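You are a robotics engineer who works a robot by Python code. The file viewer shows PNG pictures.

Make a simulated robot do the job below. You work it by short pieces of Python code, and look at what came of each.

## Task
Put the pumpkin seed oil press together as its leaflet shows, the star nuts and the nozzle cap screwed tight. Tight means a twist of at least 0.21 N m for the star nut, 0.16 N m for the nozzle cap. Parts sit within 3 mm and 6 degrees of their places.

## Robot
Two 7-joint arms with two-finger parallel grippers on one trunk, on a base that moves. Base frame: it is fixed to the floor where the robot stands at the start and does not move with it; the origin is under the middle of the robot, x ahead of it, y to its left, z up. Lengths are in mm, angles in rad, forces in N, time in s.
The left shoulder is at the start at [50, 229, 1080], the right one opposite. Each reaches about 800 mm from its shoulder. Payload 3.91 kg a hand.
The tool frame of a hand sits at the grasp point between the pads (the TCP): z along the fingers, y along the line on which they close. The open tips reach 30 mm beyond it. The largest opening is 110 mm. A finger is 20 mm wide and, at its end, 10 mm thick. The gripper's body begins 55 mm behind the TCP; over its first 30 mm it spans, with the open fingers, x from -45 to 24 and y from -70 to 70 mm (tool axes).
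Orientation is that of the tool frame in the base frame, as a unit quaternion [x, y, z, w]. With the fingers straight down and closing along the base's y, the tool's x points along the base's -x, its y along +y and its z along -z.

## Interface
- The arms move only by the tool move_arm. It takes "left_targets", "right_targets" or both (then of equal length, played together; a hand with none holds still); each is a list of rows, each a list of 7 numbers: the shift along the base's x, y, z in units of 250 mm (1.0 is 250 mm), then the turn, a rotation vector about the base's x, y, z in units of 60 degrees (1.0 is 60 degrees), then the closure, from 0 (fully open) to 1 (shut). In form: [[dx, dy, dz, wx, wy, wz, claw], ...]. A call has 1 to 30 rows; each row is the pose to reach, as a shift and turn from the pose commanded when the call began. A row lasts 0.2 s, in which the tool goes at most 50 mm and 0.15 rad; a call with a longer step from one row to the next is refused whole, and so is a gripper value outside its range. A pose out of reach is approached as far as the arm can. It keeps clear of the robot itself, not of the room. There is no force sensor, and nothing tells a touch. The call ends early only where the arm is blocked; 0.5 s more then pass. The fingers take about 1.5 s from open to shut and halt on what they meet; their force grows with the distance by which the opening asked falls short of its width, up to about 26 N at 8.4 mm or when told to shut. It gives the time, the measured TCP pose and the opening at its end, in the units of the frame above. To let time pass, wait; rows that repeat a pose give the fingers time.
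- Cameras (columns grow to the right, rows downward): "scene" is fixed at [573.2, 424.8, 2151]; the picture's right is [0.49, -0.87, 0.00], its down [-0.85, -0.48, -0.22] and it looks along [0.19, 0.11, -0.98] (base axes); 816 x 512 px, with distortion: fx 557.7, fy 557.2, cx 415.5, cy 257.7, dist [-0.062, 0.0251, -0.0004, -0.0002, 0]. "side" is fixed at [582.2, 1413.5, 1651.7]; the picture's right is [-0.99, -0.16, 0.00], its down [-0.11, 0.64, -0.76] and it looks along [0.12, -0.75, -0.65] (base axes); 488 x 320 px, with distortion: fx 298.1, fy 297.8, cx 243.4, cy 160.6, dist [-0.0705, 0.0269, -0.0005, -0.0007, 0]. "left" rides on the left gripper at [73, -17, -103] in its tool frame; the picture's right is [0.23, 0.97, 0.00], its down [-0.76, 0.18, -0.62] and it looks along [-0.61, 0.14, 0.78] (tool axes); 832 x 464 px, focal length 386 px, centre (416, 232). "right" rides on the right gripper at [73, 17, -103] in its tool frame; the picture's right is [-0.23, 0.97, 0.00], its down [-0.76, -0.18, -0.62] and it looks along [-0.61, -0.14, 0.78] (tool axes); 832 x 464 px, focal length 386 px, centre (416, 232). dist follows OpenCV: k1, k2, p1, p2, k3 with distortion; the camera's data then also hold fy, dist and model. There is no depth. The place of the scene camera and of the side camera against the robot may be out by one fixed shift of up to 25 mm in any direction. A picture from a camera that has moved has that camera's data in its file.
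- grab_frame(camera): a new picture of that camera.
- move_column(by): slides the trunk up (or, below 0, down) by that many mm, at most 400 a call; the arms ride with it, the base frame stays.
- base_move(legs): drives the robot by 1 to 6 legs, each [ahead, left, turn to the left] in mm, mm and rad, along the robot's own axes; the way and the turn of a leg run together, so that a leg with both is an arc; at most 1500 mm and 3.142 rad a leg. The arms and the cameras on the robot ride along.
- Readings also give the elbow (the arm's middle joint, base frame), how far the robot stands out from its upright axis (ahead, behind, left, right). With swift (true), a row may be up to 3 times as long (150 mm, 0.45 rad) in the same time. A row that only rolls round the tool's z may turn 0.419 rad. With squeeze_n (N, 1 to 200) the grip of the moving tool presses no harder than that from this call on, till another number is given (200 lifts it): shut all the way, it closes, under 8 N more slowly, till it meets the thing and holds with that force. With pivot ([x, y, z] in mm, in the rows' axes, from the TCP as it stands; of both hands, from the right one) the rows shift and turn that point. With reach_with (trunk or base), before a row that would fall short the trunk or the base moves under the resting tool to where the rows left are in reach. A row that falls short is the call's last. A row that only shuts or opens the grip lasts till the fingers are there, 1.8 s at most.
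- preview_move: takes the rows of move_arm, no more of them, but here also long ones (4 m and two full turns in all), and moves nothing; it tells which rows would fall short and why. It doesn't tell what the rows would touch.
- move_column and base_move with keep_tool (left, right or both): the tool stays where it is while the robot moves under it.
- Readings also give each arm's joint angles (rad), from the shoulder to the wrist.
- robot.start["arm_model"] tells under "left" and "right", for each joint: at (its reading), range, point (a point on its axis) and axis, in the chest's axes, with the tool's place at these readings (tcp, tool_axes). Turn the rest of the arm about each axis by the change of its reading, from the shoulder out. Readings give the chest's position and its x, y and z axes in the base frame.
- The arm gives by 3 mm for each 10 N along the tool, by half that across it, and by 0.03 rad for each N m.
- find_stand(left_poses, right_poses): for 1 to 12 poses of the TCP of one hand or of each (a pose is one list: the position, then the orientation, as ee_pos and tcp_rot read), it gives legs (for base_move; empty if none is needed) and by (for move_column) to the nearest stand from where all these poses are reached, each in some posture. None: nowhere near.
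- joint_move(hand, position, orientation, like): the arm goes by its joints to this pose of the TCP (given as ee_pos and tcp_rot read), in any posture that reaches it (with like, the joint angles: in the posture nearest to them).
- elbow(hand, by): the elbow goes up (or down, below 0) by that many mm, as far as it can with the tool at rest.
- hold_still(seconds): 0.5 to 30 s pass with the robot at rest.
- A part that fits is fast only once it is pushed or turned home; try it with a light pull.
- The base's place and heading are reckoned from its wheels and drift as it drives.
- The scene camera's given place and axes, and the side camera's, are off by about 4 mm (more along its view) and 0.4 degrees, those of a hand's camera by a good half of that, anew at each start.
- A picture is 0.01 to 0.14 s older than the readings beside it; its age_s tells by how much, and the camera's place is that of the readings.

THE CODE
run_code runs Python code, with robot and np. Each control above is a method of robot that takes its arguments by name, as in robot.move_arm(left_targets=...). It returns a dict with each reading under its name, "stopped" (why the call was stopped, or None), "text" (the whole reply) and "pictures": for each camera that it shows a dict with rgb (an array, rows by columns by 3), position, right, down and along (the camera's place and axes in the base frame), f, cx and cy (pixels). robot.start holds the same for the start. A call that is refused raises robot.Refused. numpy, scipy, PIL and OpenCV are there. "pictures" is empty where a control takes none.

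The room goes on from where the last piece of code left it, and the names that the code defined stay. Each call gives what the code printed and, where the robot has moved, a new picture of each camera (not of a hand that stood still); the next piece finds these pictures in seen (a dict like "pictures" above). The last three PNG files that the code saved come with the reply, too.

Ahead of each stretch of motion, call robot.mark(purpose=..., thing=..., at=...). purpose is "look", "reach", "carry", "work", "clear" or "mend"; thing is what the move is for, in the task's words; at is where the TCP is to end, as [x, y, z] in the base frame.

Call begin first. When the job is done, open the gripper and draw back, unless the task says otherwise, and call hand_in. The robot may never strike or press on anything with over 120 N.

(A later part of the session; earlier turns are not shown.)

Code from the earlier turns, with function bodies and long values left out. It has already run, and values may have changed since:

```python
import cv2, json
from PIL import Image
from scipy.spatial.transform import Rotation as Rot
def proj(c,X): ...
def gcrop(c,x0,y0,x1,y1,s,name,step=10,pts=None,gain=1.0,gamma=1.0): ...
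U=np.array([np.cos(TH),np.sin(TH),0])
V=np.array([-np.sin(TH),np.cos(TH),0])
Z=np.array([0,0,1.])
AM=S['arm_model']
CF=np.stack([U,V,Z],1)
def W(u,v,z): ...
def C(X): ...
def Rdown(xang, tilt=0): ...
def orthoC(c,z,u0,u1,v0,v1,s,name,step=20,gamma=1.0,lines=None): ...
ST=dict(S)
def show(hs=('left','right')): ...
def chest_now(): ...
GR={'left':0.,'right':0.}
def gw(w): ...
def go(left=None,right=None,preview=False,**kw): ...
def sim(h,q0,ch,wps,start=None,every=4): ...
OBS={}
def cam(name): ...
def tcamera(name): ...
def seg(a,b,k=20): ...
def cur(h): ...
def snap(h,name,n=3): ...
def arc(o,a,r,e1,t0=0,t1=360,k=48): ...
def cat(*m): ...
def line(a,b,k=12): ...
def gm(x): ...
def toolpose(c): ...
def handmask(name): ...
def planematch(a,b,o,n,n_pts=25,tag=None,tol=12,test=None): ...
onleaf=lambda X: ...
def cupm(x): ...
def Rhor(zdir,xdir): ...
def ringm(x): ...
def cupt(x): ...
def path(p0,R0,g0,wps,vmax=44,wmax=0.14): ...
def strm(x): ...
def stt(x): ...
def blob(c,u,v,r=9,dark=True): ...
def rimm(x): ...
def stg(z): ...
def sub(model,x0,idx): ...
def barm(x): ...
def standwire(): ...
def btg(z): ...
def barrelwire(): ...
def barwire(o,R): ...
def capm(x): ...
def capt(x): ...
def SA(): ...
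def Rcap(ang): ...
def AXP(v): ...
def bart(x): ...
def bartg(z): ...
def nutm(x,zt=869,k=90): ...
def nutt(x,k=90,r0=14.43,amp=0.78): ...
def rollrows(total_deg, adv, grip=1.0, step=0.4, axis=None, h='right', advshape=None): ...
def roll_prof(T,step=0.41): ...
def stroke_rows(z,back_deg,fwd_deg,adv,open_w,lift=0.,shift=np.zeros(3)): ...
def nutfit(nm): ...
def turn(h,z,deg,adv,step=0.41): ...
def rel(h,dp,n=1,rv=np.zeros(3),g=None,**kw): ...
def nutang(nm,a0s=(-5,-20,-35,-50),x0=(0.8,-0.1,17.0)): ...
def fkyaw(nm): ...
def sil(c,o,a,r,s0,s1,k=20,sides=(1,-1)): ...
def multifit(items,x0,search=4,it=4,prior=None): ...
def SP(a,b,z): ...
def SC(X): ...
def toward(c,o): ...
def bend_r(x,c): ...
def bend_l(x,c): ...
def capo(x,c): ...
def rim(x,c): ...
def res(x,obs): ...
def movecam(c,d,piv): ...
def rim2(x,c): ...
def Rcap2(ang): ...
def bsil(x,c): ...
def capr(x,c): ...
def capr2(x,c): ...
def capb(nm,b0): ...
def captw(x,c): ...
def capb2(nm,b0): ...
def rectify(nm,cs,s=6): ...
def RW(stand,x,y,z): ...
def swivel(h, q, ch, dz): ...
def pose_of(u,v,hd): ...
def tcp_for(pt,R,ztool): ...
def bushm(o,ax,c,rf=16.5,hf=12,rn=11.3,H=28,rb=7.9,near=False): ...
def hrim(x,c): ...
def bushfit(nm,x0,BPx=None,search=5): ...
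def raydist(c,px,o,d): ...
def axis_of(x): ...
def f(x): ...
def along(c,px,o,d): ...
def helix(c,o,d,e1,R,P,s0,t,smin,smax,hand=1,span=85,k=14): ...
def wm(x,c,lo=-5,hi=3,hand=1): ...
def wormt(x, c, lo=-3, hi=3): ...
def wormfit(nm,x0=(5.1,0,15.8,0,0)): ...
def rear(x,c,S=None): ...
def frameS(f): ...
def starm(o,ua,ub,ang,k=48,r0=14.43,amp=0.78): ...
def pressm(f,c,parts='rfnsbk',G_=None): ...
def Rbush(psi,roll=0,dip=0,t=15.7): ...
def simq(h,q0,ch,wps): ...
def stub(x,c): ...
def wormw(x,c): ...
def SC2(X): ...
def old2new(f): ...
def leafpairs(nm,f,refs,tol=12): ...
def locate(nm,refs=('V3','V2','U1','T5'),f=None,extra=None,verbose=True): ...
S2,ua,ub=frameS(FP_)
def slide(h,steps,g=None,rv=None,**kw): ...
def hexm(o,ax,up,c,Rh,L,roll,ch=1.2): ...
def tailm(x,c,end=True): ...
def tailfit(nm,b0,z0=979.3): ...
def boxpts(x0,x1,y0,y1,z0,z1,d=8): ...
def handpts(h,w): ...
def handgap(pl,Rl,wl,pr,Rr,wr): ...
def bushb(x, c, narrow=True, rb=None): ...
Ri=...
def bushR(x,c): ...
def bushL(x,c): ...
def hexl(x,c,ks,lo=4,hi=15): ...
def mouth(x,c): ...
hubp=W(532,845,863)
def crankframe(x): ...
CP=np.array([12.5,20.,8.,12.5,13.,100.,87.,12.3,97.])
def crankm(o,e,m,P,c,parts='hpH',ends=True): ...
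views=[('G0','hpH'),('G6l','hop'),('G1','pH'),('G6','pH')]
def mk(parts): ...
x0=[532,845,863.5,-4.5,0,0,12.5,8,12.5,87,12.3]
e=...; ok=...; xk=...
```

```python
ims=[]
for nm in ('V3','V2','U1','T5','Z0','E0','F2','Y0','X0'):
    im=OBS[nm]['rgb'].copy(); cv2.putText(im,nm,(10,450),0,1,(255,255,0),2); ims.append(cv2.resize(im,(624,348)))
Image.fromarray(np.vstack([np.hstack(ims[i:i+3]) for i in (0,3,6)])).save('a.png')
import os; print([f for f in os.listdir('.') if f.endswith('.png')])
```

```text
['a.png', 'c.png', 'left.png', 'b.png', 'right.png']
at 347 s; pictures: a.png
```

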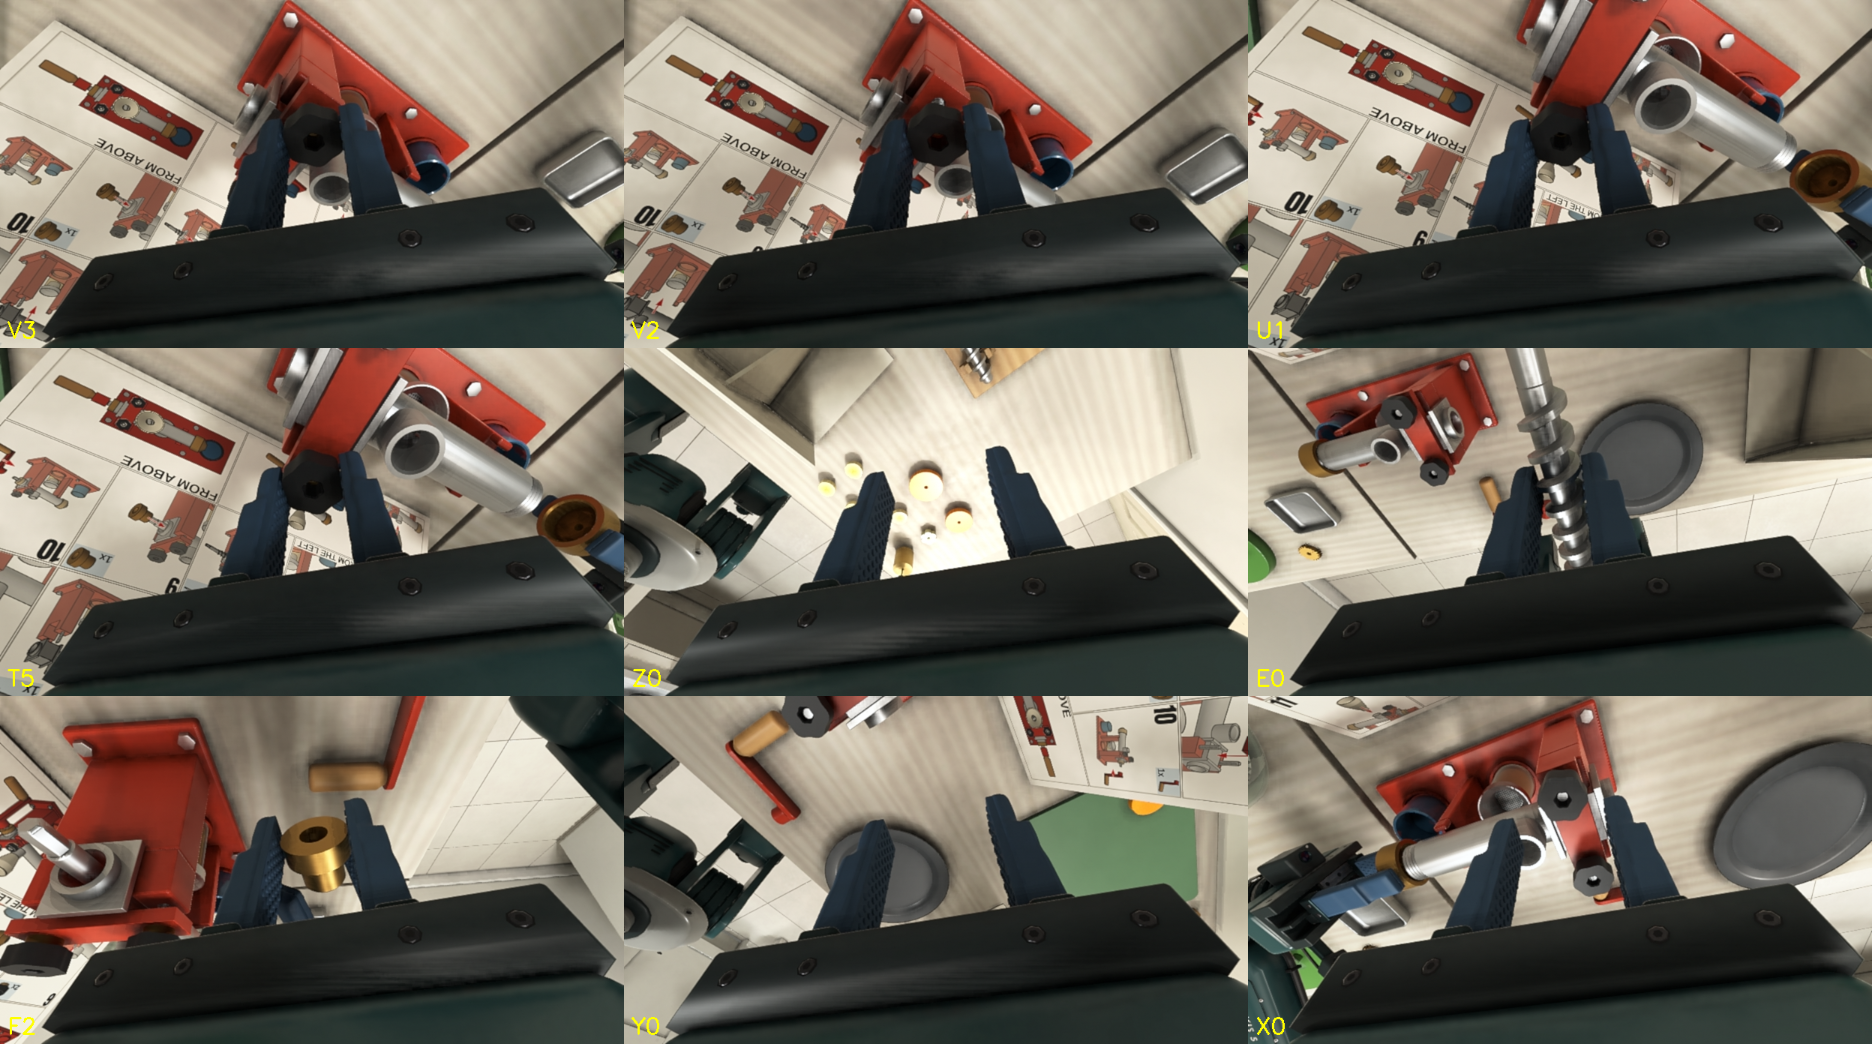

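```python
oK,eK,mK=crankframe([532.3,845.6,863.8,-5.65,0,0])
SG=52
gK=oK-eK*23.3+mK*SG; gK[2]=885
RLp=Rdown(-90-5.65)
ch=chest_now(); qL=ST['left_joint angles']; qR=ST['right_joint angles']
print('grasp',C(gK))
def Rhand(psi,dip=0):
    f=np.cos(np.radians(psi))*U+np.sin(np.radians(psi))*V; d=np.radians(dip)
    return Rhor(f*np.cos(d)-Z*np.sin(d),Z*np.cos(d)+f*np.sin(d))
q1=sim('left',qL,ch,[(gK+Z*55,RLp,0),(gK,RLp,0)],every=3)
for psi in (-85,-70):
  for hp in ((600,845,975),(610,830,990)):
    print('psi',psi,hp)
    q2=sim('left',q1,ch,[(gK+Z*35,RLp,0),(W(*hp),Rhand(psi),0)],every=5)
print(AM['left']['range'],AM['right']['range'])
```

```text
grasp [560.61 895.05 885.  ]
0 [ 621.  894. 1000.] [ 0.81  0.95 -1.38  2.24 -2.26  0.59 -0.71] 0.0 0.0 elb [ 455. 1311. 1150.] wr [ 566. 1033. 1117.] salad 399
3 [597. 894. 976.] [ 0.85  0.79 -1.39  2.28 -2.34  1.1  -0.42] 0.0 0.0 elb [ 488. 1277. 1133.] wr [ 555.  984. 1138.] salad 399
6 [573. 895. 953.] [ 0.9   0.58 -1.45  2.2  -2.26  1.51 -0.21] 0.0 0.0 elb [ 526. 1225. 1118.] wr [ 556.  927. 1139.] salad 397
9 [561. 895. 901.] [ 0.86  0.46 -1.54  2.03 -2.27  1.59 -0.15] 0.0 0.0 elb [ 531. 1194. 1098.] wr [ 561.  895. 1091.] salad 395
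11 [561. 895. 885.] [ 0.84  0.46 -1.56  2.   -2.29  1.55 -0.16] 0.0 0.0 elb [ 527. 1193. 1093.] wr [ 561.  895. 1075.] salad 393
psi -85 (600, 845, 975)
0 [561. 895. 906.] [ 0.87  0.47 -1.53  2.04 -2.26  1.6  -0.14] 0.0 0.0 elb [ 532. 1194. 1100.] wr [ 561.  895. 1096.] salad 395
5 [576. 876. 941.] [ 0.72  0.75 -1.32  2.14 -2.1   1.   -0.38] 0.0 0.0 elb [ 473. 1267. 1105.] wr [ 573.  984. 1097.] salad 377
10 [592. 855. 964.] [ 0.45  0.8  -1.15  1.96 -1.23  0.5  -1.32] 0.0 0.0 elb [ 417. 1280. 1082.] wr [ 581. 1035. 1022.] salad 359
13 [600. 845. 975.] [ 0.2   0.64 -0.89  1.8  -0.83  0.68 -1.8 ] 0.0 0.0 elb [ 375. 1242. 1034.] wr [ 583. 1034.  975.] salad 350
psi -85 (610, 830, 990)
0 [561. 895. 906.] [ 0.87  0.47 -1.53  2.04 -2.26  1.6  -0.14] 0.0 0.0 elb [ 532. 1194. 1100.] wr [ 561.  895. 1096.] salad 395
5 [580. 870. 947.] [ 0.73  0.72 -1.31  2.14 -2.09  1.03 -0.37] 0.0 0.0 elb [ 478. 1262. 1104.] wr [ 577.  978. 1103.] salad 372
10 [600. 843. 976.] [ 0.48  0.77 -1.15  1.96 -1.3   0.51 -1.22] 0.0 0.0 elb [ 427. 1273. 1079.] wr [ 589. 1023. 1034.] salad 348
13 [610. 830. 990.] [ 0.24  0.61 -0.89  1.82 -0.9   0.65 -1.7 ] 0.0 0.0 elb [ 386. 1233. 1031.] wr [ 593. 1019.  990.] salad 335
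psi -70 (600, 845, 975)
0 [561. 895. 906.] [ 0.87  0.47 -1.53  2.04 -2.26  1.6  -0.14] 0.0 0.0 elb [ 532. 1194. 1100.] wr [ 561.  895. 1096.] salad 395
5 [576. 876. 941.] [ 0.69  0.76 -1.34  2.19 -2.27  0.99 -0.22] 0.0 0.0 elb [ 466. 1270. 1102.] wr [ 555.  983. 1097.] salad 377
10 [592. 855. 964.] [ 0.64  0.88 -1.49  2.07 -1.89  0.06 -0.59] 0.0 0.0 elb [ 439. 1296. 1114.] wr [ 541. 1028. 1022.] salad 359
13 [600. 845. 975.] [ 0.89  0.78 -1.91  1.93 -1.98 -0.54 -0.38] 0.0 0.0 elb [ 488. 1276. 1131.] wr [ 535. 1024.  975.] salad 350
psi -70 (610, 830, 990)
0 [561. 895. 906.] [ 0.87  0.47 -1.53  2.04 -2.26  1.6  -0.14] 0.0 0.0 elb [ 532. 1194. 1100.] wr [ 561.  895. 1096.] salad 395
5 [580. 870. 947.] [ 0.7   0.73 -1.33  2.19 -2.26  1.01 -0.21] 0.0 0.0 elb [ 471. 1265. 1101.] wr [ 559.  977. 1103.] salad 372
10 [600. 843. 976.] [ 0.57  0.83 -1.36  2.07 -1.98  0.16 -0.51] 0.0 0.0 elb [ 434. 1287. 1098.] wr [ 549. 1016. 1034.] salad 348
13 [610. 830. 990.] [ 0.84  0.76 -1.79  1.95 -1.98 -0.44 -0.38] 0.0 0.0 elb [ 485. 1272. 1122.] wr [ 545. 1009.  990.] salad 335
[[-1.15192, 2.96706], [-0.40143, 2.56563], [-2.56563, 2.56563], [0.03491, 2.51327], [-2.86234, 2.86234], [-2.00713, 2.00713], [-3.00197, 3.00197]] [[-1.15192, 2.96706], [-0.40143, 2.56563], [-2.56563, 2.56563], [0.03491, 2.51327], [-2.86234, 2.86234], [-2.00713, 2.00713], [-3.00197, 3.00197]]
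at 347 s; pictures: none, as the robot has not moved
```

```python
pR,RR=cur('right')
wait=W(715,750,1105)
qa=sim('right',qR,ch,[(pR+Z*70,RR,0),(wait,Rdown(-55),0)],every=3)
qb=sim('right',qa,ch,[(W(598,812,1115),Rdown(5),0),(W(598,812,1057),Rdown(5),0)],every=3)
qc=sim('right',qb,ch,[(W(620,790,1075),Rdown(-15),0),(S2(0.5,-100,1000),Ri,0),(S2(0.5,-56,1000),Ri,0)],every=3)
print(handgap(W(610,835,985),Rhand(-85),7,W(598,812,1057),Rdown(5),45))
print(handgap(gK,RLp,35,wait,Rdown(-55),50), handgap(gK+Z*55,RLp,35,wait,Rdown(-55),50))
```

```text
0 [ 771.  858. 1020.] [ 1.42  0.15 -1.59  1.28 -1.7   1.49  2.78] 0.0 0.0 elb [ 636.  592. 1238.] wr [ 772.  859. 1210.] salad 170
3 [ 750.  817. 1083.] [ 1.52  0.31 -1.54  1.52 -1.62  1.59  2.6 ] 0.0 0.0 elb [ 632.  541. 1269.] wr [ 750.  818. 1273.] salad 173
6 [ 720.  759. 1102.] [ 1.55  0.52 -1.51  1.77 -1.58  1.62  2.28] 0.0 0.0 elb [ 612.  479. 1278.] wr [ 720.  759. 1292.] salad 178
8 [ 715.  750. 1105.] [ 1.55  0.56 -1.51  1.8  -1.58  1.62  2.23] 0.0 0.0 elb [ 607.  470. 1279.] wr [ 715.  750. 1295.] salad 180
0 [ 700.  758. 1106.] [ 1.55  0.55 -1.51  1.85 -1.57  1.63  2.15] 0.0 0.0 elb [ 608.  472. 1280.] wr [ 700.  758. 1296.] salad 181
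3 [ 654.  782. 1110.] [ 1.56  0.5  -1.5   1.98 -1.56  1.63  1.92] 0.0 0.0 elb [ 614.  485. 1281.] wr [ 654.  783. 1300.] salad 182
6 [ 608.  807. 1114.] [ 1.56  0.43 -1.49  2.09 -1.54  1.64  1.69] 0.0 0.0 elb [ 623.  507. 1283.] wr [ 608.  807. 1304.] salad 181
9 [ 598.  812. 1061.] [ 1.47  0.41 -1.59  2.1  -1.68  1.57  1.63] 0.0 0.0 elb [ 623.  512. 1255.] wr [ 598.  812. 1251.] salad 156
10 [ 598.  812. 1057.] [ 1.46  0.41 -1.6   2.1  -1.69  1.56  1.63] 0.0 0.0 elb [ 623.  512. 1252.] wr [ 598.  812. 1247.] salad 154
0 [ 606.  804. 1064.] [ 1.47  0.44 -1.58  2.1  -1.67  1.57  1.73] 0.0 0.0 elb [ 620.  503. 1256.] wr [ 606.  804. 1254.] salad 157
3 [ 639.  791. 1065.] [ 1.47  0.48 -1.56  2.01 -1.67  1.58  2.  ] 0.0 0.0 elb [ 616.  492. 1256.] wr [ 639.  792. 1255.] salad 158
6 [ 683.  794. 1043.] [ 1.43  0.45 -1.57  1.84 -1.71  1.55  2.25] 0.0 0.0 elb [ 618.  501. 1244.] wr [ 682.  795. 1233.] salad 147
9 [ 726.  798. 1022.] [ 1.39  0.4  -1.57  1.64 -1.74  1.52  2.51] 0.0 0.0 elb [ 621.  516. 1232.] wr [ 726.  798. 1212.] salad 137
12 [ 768.  803. 1000.] [ 1.36  0.32 -1.56  1.42 -1.76  1.48  2.76] 0.0 0.0 elb [ 626.  540. 1220.] wr [ 768.  803. 1190.] salad 133
15 [ 770.  845. 1000.] [ 1.36  0.19 -1.56  1.31 -1.77  1.49  2.77] 0.0 0.0 elb [ 632.  579. 1219.] wr [ 770.  845. 1190.] salad 150
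[[31.0, 116.0], [47.2, 51.8]]
[[214.4, 261.5], [121.7, 100.9]] [[184.8, 215.5], [107.9, 91.8]]
at 347 s; pictures: none, as the robot has not moved
```

```python
robot.mark(purpose='clear',thing='bush',at=[float(x) for x in wait])
r=slide('right',[(0,0,0)],g=gw(48))
pR,RR=cur('right')
robot.mark(purpose='reach',thing='crank',at=[float(x) for x in gK])
r=go(left=[(gK+Z*50,RLp,gw(32))],right=[(pR+Z*70,RR,gw(48)),(wait,Rdown(-55),gw(48))])
show()
cl=snap('left','H0l'); cr=snap('right','H0')
locate('H0'); 
Image.fromarray(cl['rgb']).save('a.png'); Image.fromarray(cr['rgb']).save('b.png')
```

```text
left uvz [559.4  897.04 934.3 ] x [-0.103, -0.995, -0.003] z [-0.003, 0.003, -1.0] w 32.2 q [0.925, 0.468, -1.513, 2.094, -2.183, 1.646, -0.115] elb [ 538.11 1198.49 1114.9 ]
right uvz [ 714.56  750.6  1103.9 ] x [0.57, -0.822, 0.003] z [0.007, 0.001, -1.0] w 48.1 q [1.552, 0.56, -1.525, 1.806, -1.585, 1.606, 2.238] elb [ 604.39  469.98 1283.2 ]
base [273.16 836.54] 1.9 chest z 1285.9 out [499.0, 295.0, 406.0, 434.0] t 350.7
H0 127 pts; shift a,b,z [ 0.05  0.44 -0.48] rot mrad [0.5 1.  0.7] res px 0.13
at 351 s; pictures: scene, right, left, side, a.png, b.png
```

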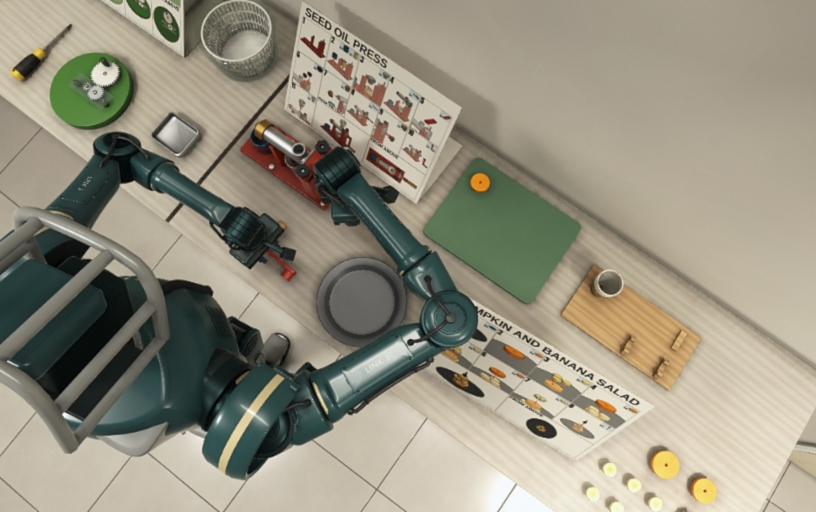

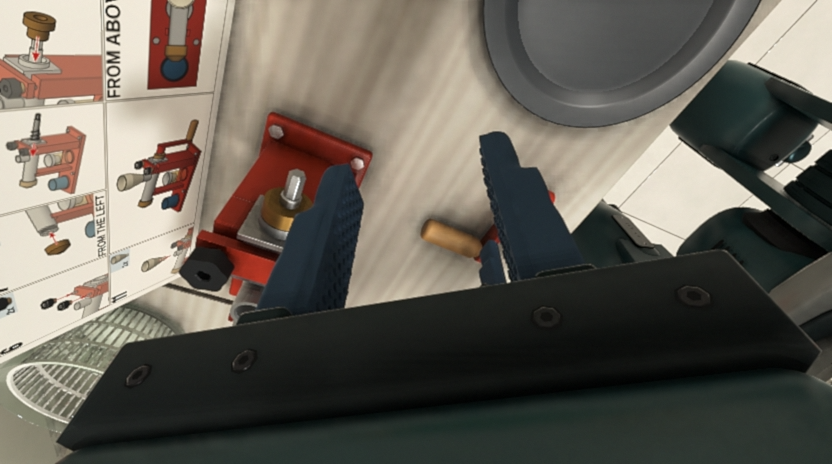

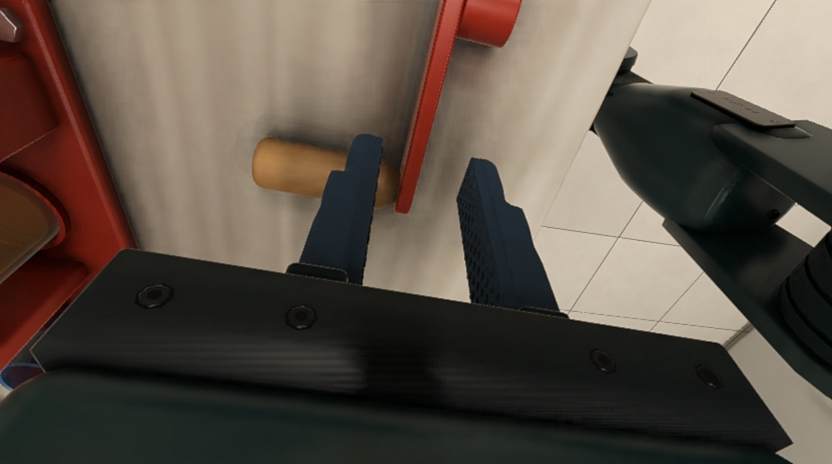

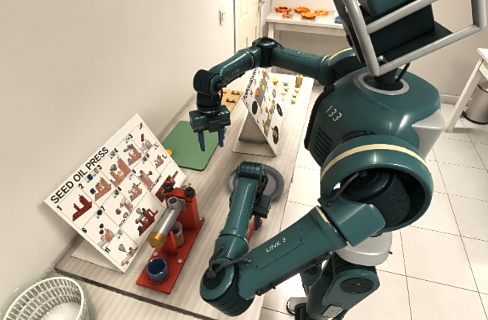

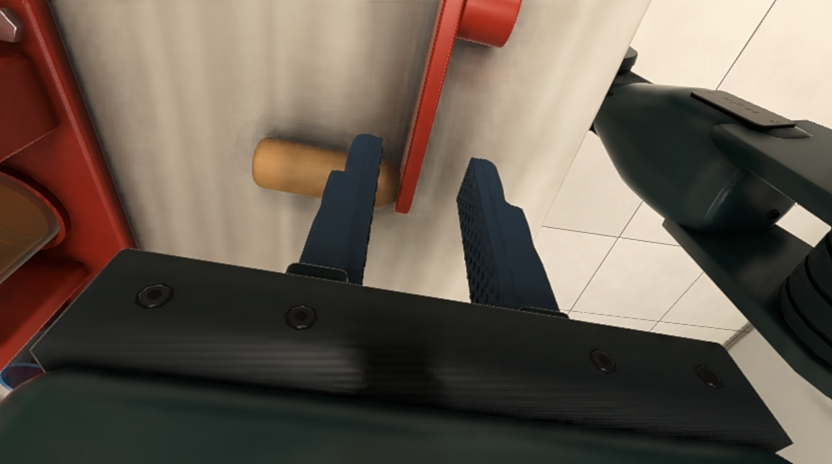

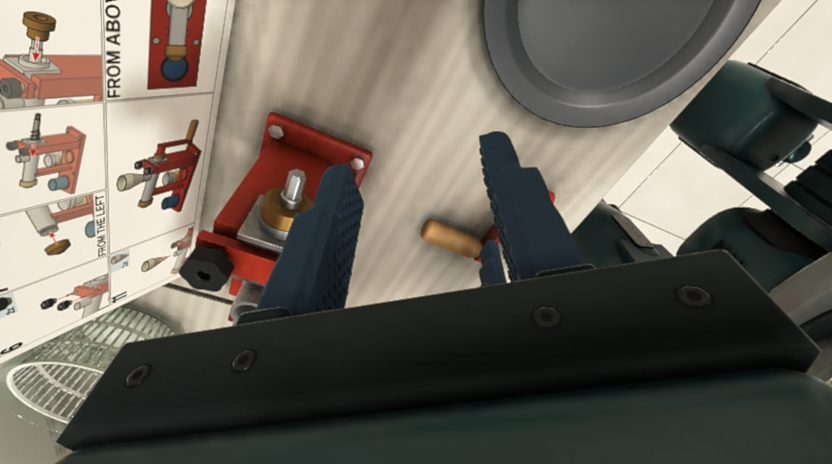

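```python
c=cam('H0l')
CP=np.array([13,20.,7.,13,13.5,103.,90.,12.,97.])
def crankwire(o,e,m,P=None):
    P=CP if P is None else P; n=np.cross(e,m); out=[arc(o,e,P[0],m,0,360,40)[0],arc(o-e*P[1],e,P[0],m,0,360,40)[0],arc(o-e*P[8]+m*P[6],e,P[7]-2,m,0,360,30)[0]]
    for a in (P[1],P[1]+P[2]):
        b=o-e*a
        for s in(1,-1): out.append(seg(b+n*s*P[3]-m*P[4],b+n*s*P[3]+m*P[5],40))
        for q in(-P[4],P[5]): out.append(seg(b+n*P[3]+m*q,b-n*P[3]+m*q,10))
    return np.vstack(out)
gcrop(c,230,0,560,240,3.5,'a.png',pts=proj(c,crankwire(oK,eK,mK)))
gcrop(c,380,0,540,120,7,'b.png',pts=proj(c,crankwire(oK,eK,mK)))
```

```text
at 351 s; pictures: a.png, b.png
```

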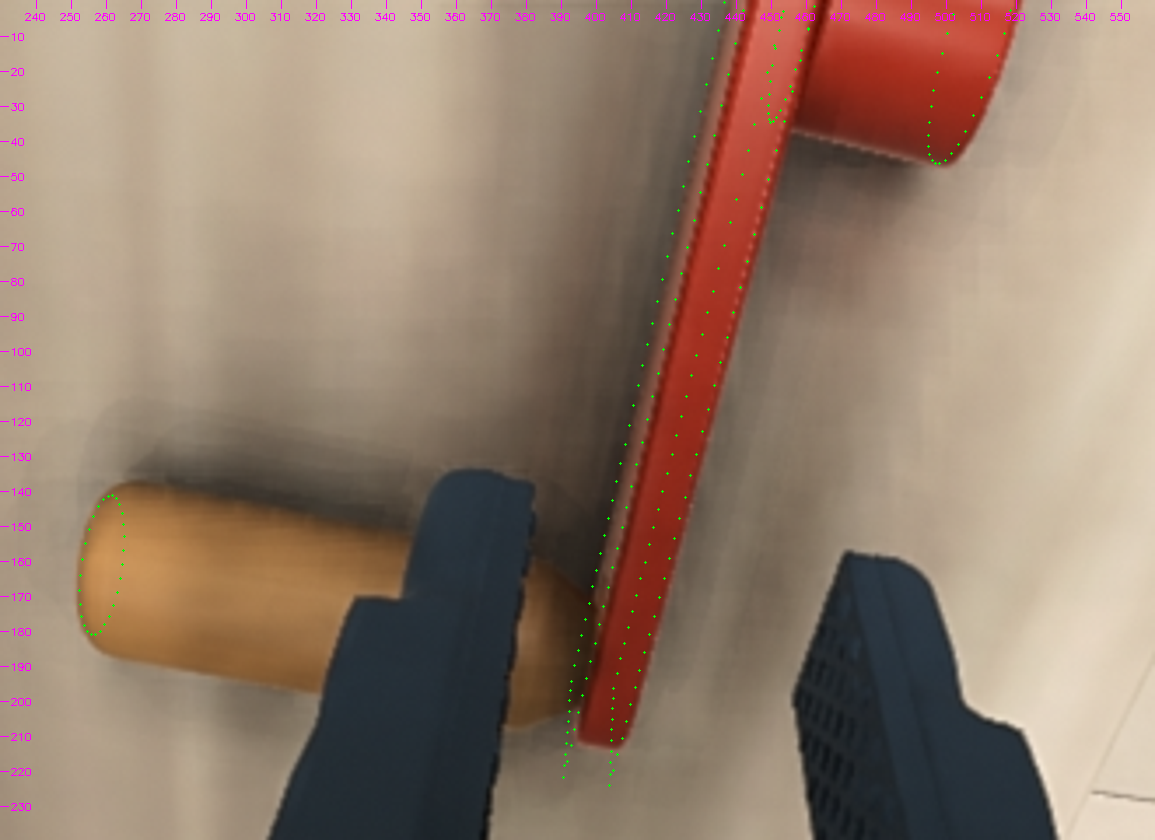

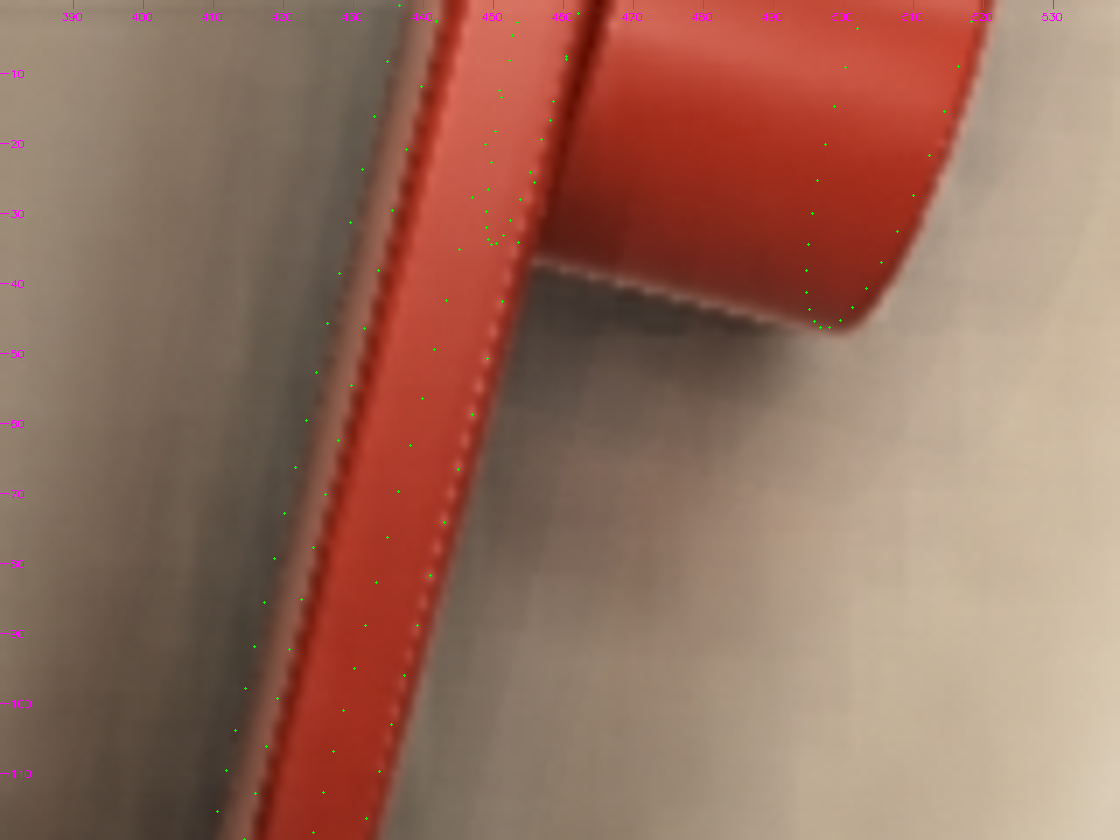

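```python
r=go(left=[(gK+eK*0.5+Z*0.5,RLp,gw(20),22)])
r=slide('left',[(0,0,0)],g=1.0)
show(('left',))
cl=snap('left','H1l')
c=cam('H1l'); gcrop(c,200,0,600,300,2.5,'a.png',pts=proj(c,crankwire(oK,eK,mK)))
```

```text
left uvz [561.07 893.91 884.1 ] x [-0.097, -0.995, -0.002] z [0.004, 0.001, -1.0] w 7.2 q [0.86, 0.456, -1.581, 1.988, -2.292, 1.541, -0.147] elb [ 530.98 1192.33 1097.5 ]
base [273.16 836.54] 1.9 chest z 1285.9 out [499.0, 295.0, 401.0, 434.0] t 353.2
at 353 s; pictures: scene, left, side, a.png
```

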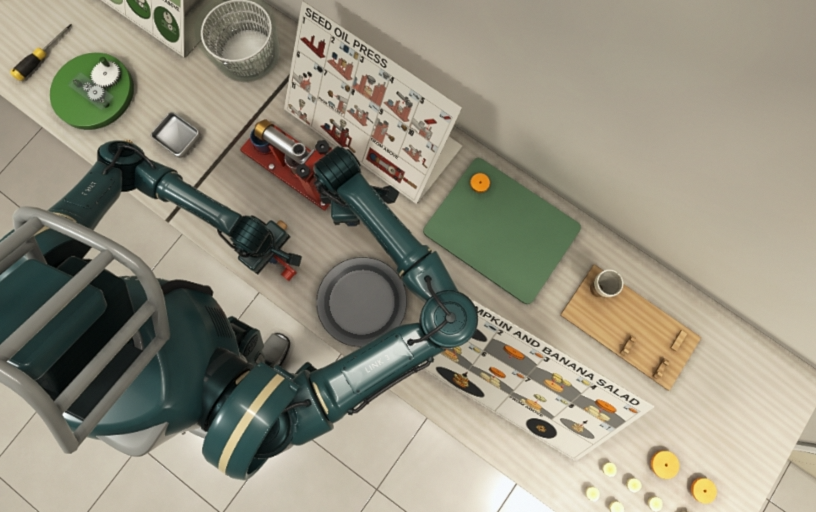

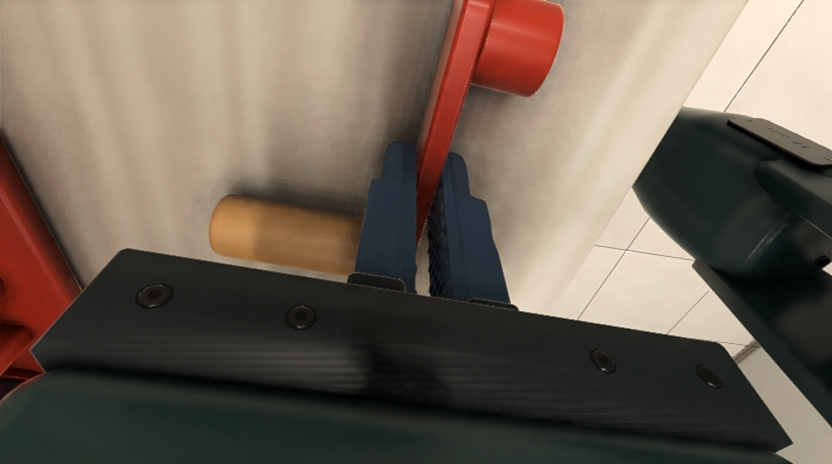

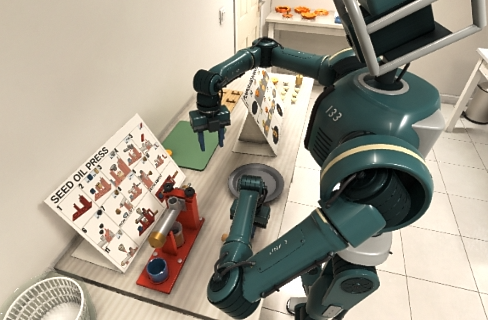

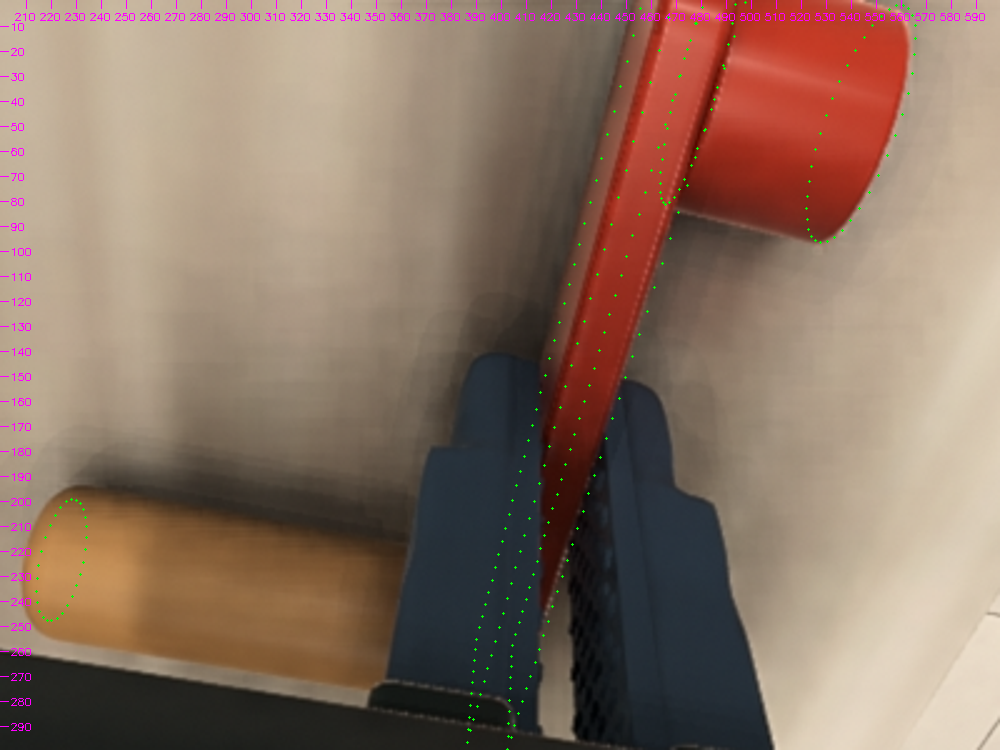

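```python
pL,RL=cur('left'); pR,RR=cur('right')
# crank in left tool frame
oT=RL.T@(oK-eK*0.6-pL); eT=RL.T@eK; mT=RL.T@mK; print(oT,eT,mT)
HL=W(610,835,985); RH=Rhand(-85)
oH=HL+RH@oT; eH=RH@eT; print('hub opening at handover',C(oH),CF.T@eH)
preR=oH-eH*8+Z*(20+48)
wl=[(pL+Z*40,RL,1,30),(HL,RH,1)]
wr=[(W(690,765,1115),Rdown(-40),gw(48),20,0.06),(preR,Rdown(5),gw(44),26,0.09)]
PL=path(pL,RL,1,wl); PR=path(pR,RR,GR['right'],wr); print(len(PL),len(PR))
n=max(len(PL),len(PR)); PL+=[PL[-1]]*(n-len(PL)); PR+=[PR[-1]]*(n-len(PR))
gaps=[np.min(handgap(a[0],a[1],7,b[0],b[1],46)) for a,b in zip(PL,PR)]; print(gaps)
low=[np.min((crankwire(a[0]+a[1]@oT,a[1]@eT,a[1]@mT))[:,2]).round() for a in PL]; print(low)
if min(gaps)>35:
    robot.mark(purpose='carry',thing='crank',at=[float(x) for x in HL])
    r=go(left=wl,right=wr); show()
    cl=snap('left','H2l'); cr=snap('right','H2')
    pL,RL=cur('left'); o,e,m=pL+RL@oT,RL@eT,RL@mT
    gcrop(cam('H2l'),200,0,600,300,2.5,'a.png',pts=proj(cam('H2l'),crankwire(o,e,m)))
    gcrop(cam('H2'),260,0,600,300,3,'b.png',pts=proj(cam('H2'),crankwire(o,e,m)))
```

```text
[51.61 23.69 21.1 ] [-0.    1.   -0.01] [-1. -0.  0.]
hub opening at handover [ 588.24  811.91 1036.61] [-1.   -0.08 -0.  ]
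14 14
[np.float64(88.9), np.float64(80.3), np.float64(90.5), np.float64(95.6), np.float64(90.9), np.float64(80.2), np.float64(68.8), np.float64(57.5), np.float64(52.9), np.float64(56.2), np.float64(63.5), np.float64(69.7), np.float64(75.1), np.float64(76.4)]
[np.float64(865.0), np.float64(891.0), np.float64(889.0), np.float64(889.0), np.float64(889.0), np.float64(890.0), np.float64(892.0), np.float64(896.0), np.float64(900.0), np.float64(906.0), np.float64(913.0), np.float64(921.0), np.float64(930.0), np.float64(934.0)]
left uvz [609.57 835.   986.2 ] x [0.001, 0.003, 1.0] z [0.086, -0.996, 0.003] w 7.1 q [0.215, 0.602, -0.866, 1.801, -0.902, 0.681, -1.719] elb [ 378.46 1231.56 1028.4 ]
right uvz [ 595.93  814.49 1102.1 ] x [0.996, 0.087, 0.0] z [0.0, -0.002, -1.0] w 44.1 q [1.541, 0.405, -1.518, 2.108, -1.574, 1.625, 1.644] elb [ 622.86  511.28 1278.4 ]
base [273.16 836.54] 1.9 chest z 1285.9 out [424.0, 295.0, 465.0, 387.0] t 356.7
at 357 s; pictures: scene, right, left, side, a.png, b.png
```

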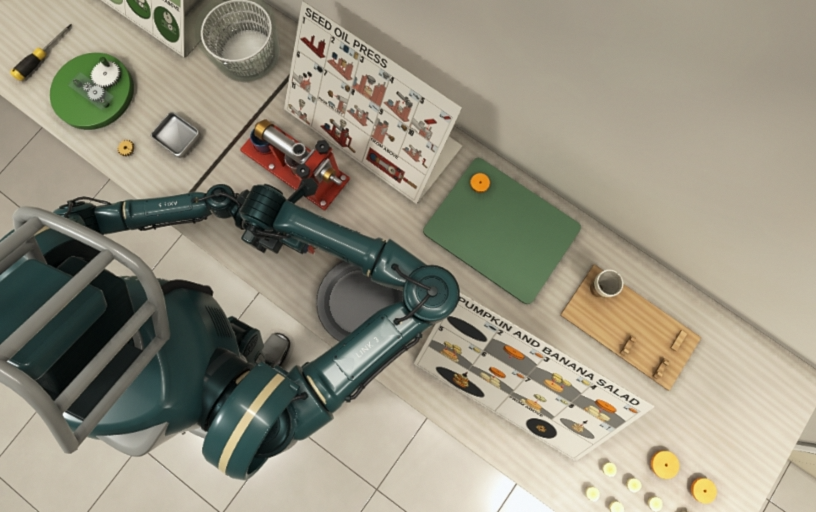

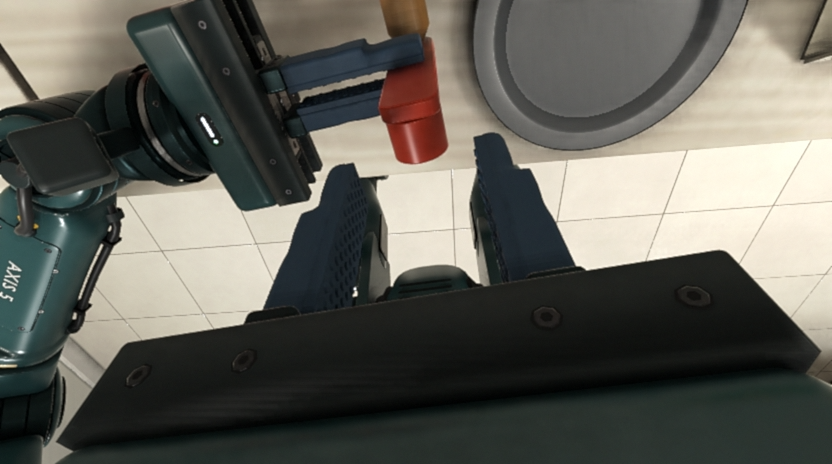

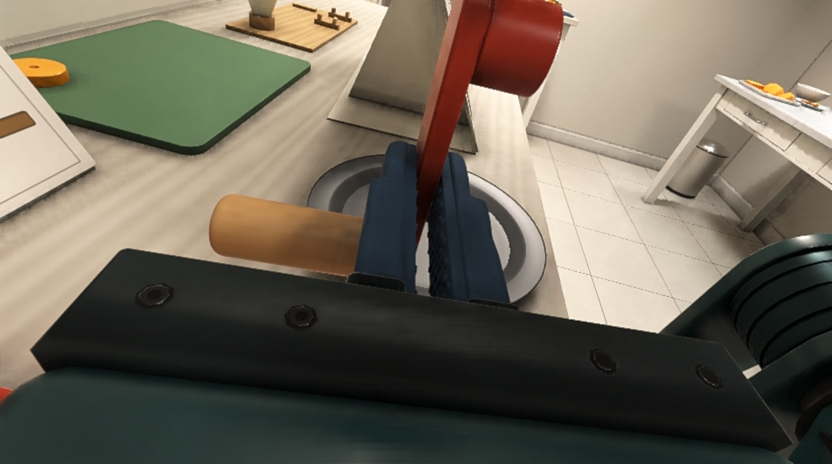

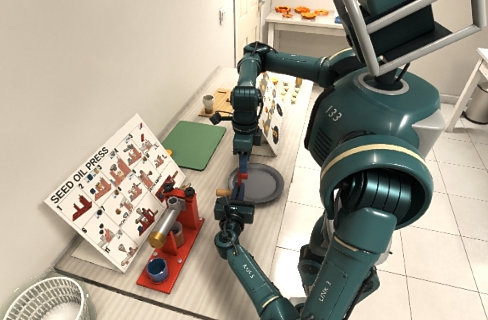

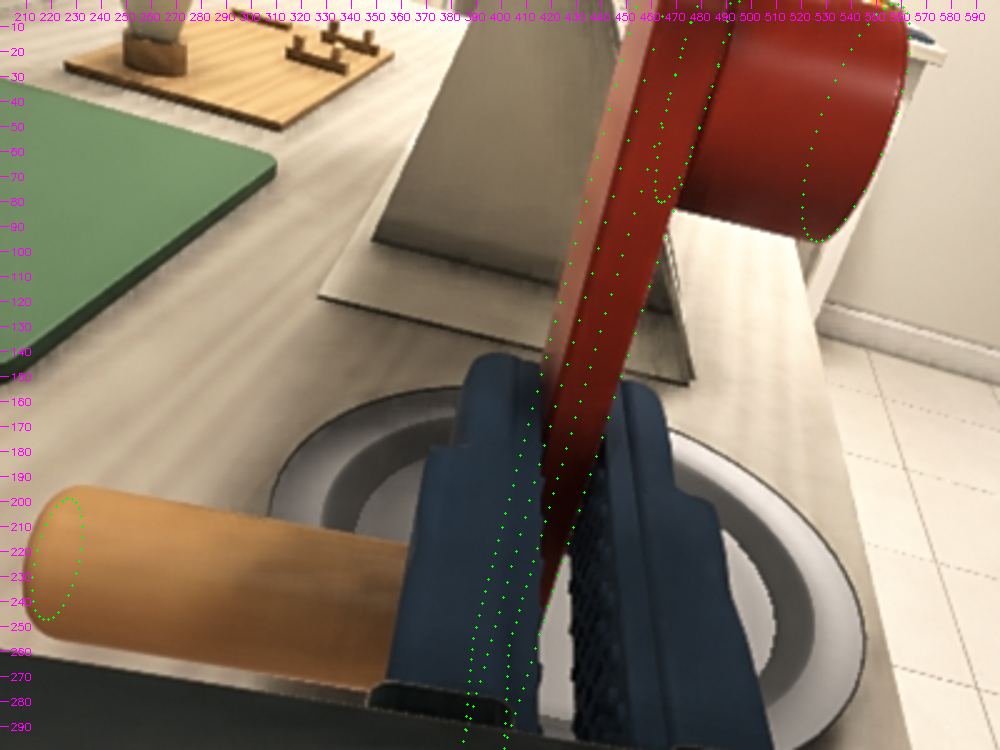

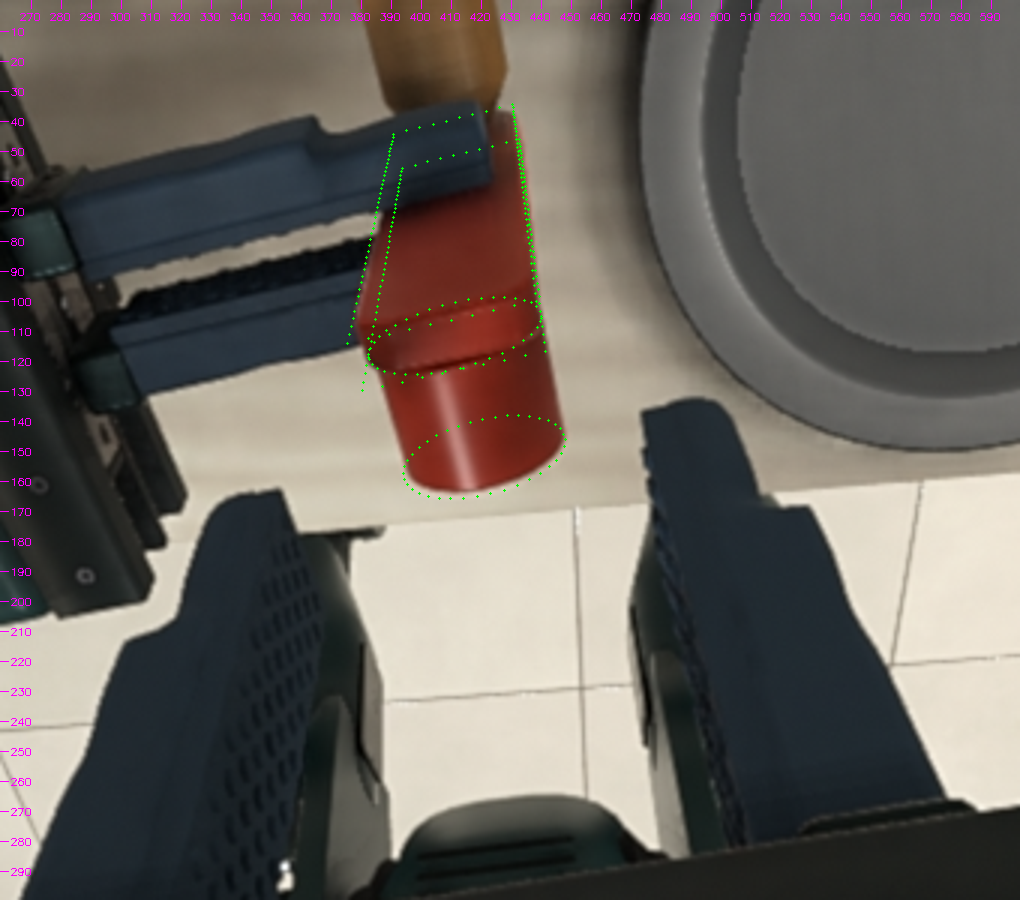

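```python
CP=np.array([13,20.,8.,12.6,13.,101.,90.,12.,98.])
def frm(x,e0,m0):
    Rm=Rot.from_rotvec(x[3:6]).as_matrix(); return x[:3],Rm@e0,Rm@m0
o0,e0,m0=o,e,m
def hubR(o,e,m,c,P=None,h0=3,h1=14):
    P=CP if P is None else P
    return cat(sil(c,o,-e,P[0],h0,h1,12),arc(o,e,P[0]-0.2,toward(c,o),-65,65,24))
def mR(x,c): return hubR(*frm(x,e0,m0),c)
def mL(x,c):
    o,e,m=frm(x,e0,m0); t_=toward(c,o)
    return cat(sil(c,o,-e,CP[0],2,16,12,sides=(1,)),sil(c,o,-e,CP[0],2,16,12,sides=(-1,)),arc(o,e,CP[0]-0.2,t_,-70,70,24),sil(c,o+m*CP[6],-e,CP[7],50,88,12))
x,er,ok=multifit([(cam('H2'),mR),(cam('H2l'),mL)],np.r_[o0,0,0,0],search=4,it=5,prior=lambda x:x[3:]*100)
print(C(x[:3]),C(o0),np.degrees(x[3:]).round(2),er,ok)
oH,eH,mH=frm(x,e0,m0)
gcrop(cam('H2'),340,20,500,190,6,'a.png',pts=proj(cam('H2'),crankwire(oH,eH,mH)))
gcrop(cam('H2l'),200,0,600,300,2.5,'b.png',pts=proj(cam('H2l'),mL(x,cam('H2l'))[0]))
pR,RR=cur('right'); print('hub in right tool',RR.T@(oH-pR),RR.T@eH,RR.T@mH)
```

```text
[ 588.26  811.71 1037.96] [ 588.02  812.17 1038.37] [-1.26 -0.15  2.31] 0.38 [1.0, 0.78]
hub in right tool [-8.66  0.05 64.4 ] [-1.    0.03  0.  ] [0.   0.02 1.  ]
at 357 s; pictures: a.png, b.png
```

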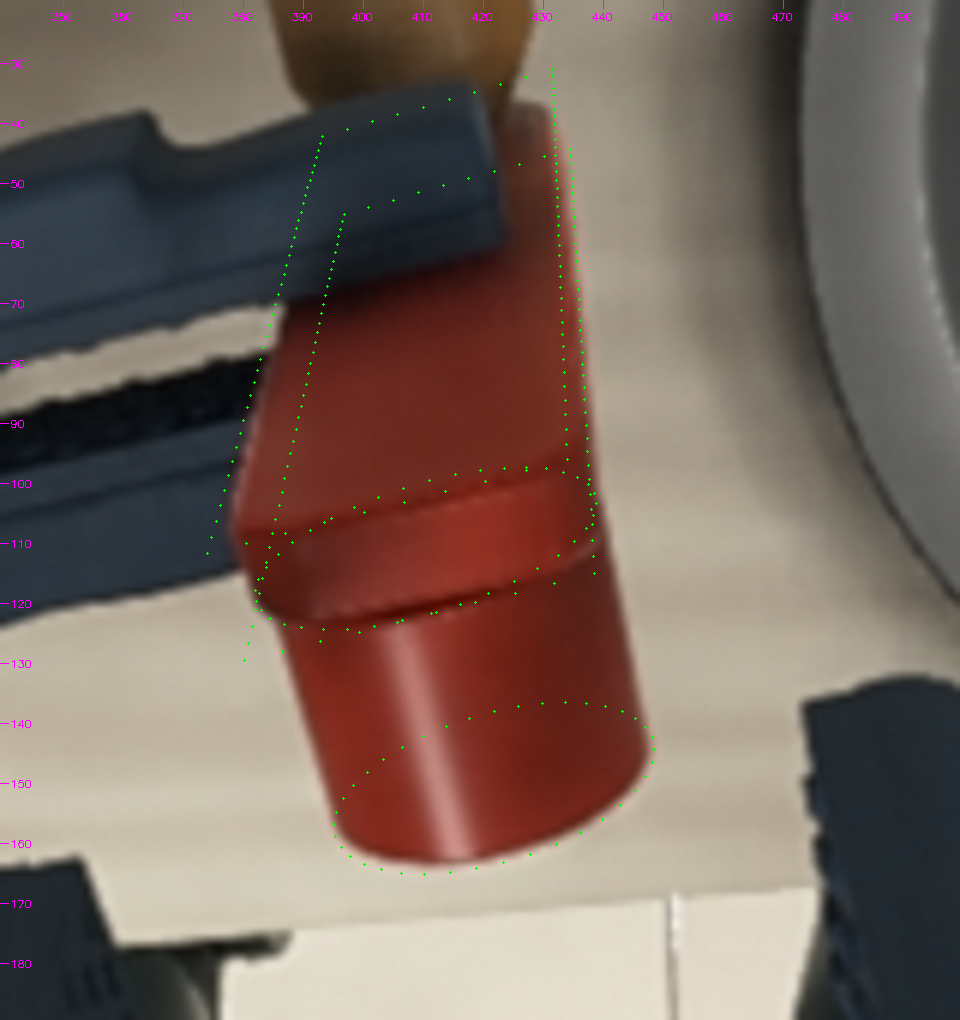

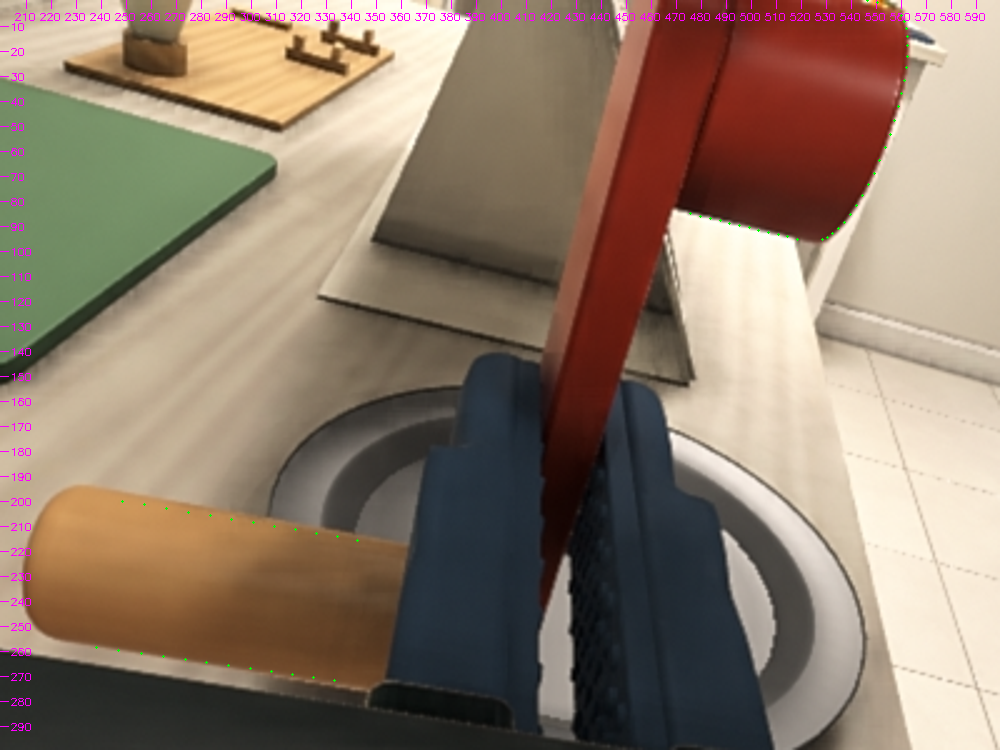

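```python
tgt=pR+RR@np.array([5.3,0.05,45.0])
robot.mark(purpose='reach',thing='crank',at=[float(x) for x in tgt])
r=go(right=[(tgt,RR,gw(36),20)])
r=slide('right',[(0,0,0)],g=1.0)
show()
cl=snap('left','H3l'); cr=snap('right','H3')
ct=tcamera('H3'); oR,eR,mR_=np.array([-14.,0,19.4]),np.array([-1.,0,0]),np.array([0,0,1.])
CP[3]=12
gcrop(ct,320,20,520,270,4,'a.png',pts=proj(ct,crankwire(oR,eR,mR_)))
Image.fromarray(cl['rgb']).save('b.png')
```

```text
left uvz [609.52 835.39 986.3 ] x [-0.0, 0.004, 1.0] z [0.083, -0.997, 0.004] w 7.1 q [0.216, 0.606, -0.866, 1.806, -0.904, 0.677, -1.714] elb [ 377.36 1234.05 1028.5 ]
right uvz [ 601.51  813.33 1059.3 ] x [0.996, 0.087, 0.0] z [0.0, -0.004, -1.0] w 26.5 q [1.485, 0.403, -1.609, 2.086, -1.674, 1.552, 1.625] elb [ 622.51  516.98 1258.4 ]
base [273.16 836.54] 1.9 chest z 1283.4 out [429.0, 295.0, 466.0, 386.0] t 358.8
at 359 s; pictures: scene, right, left, side, a.png, b.png
```

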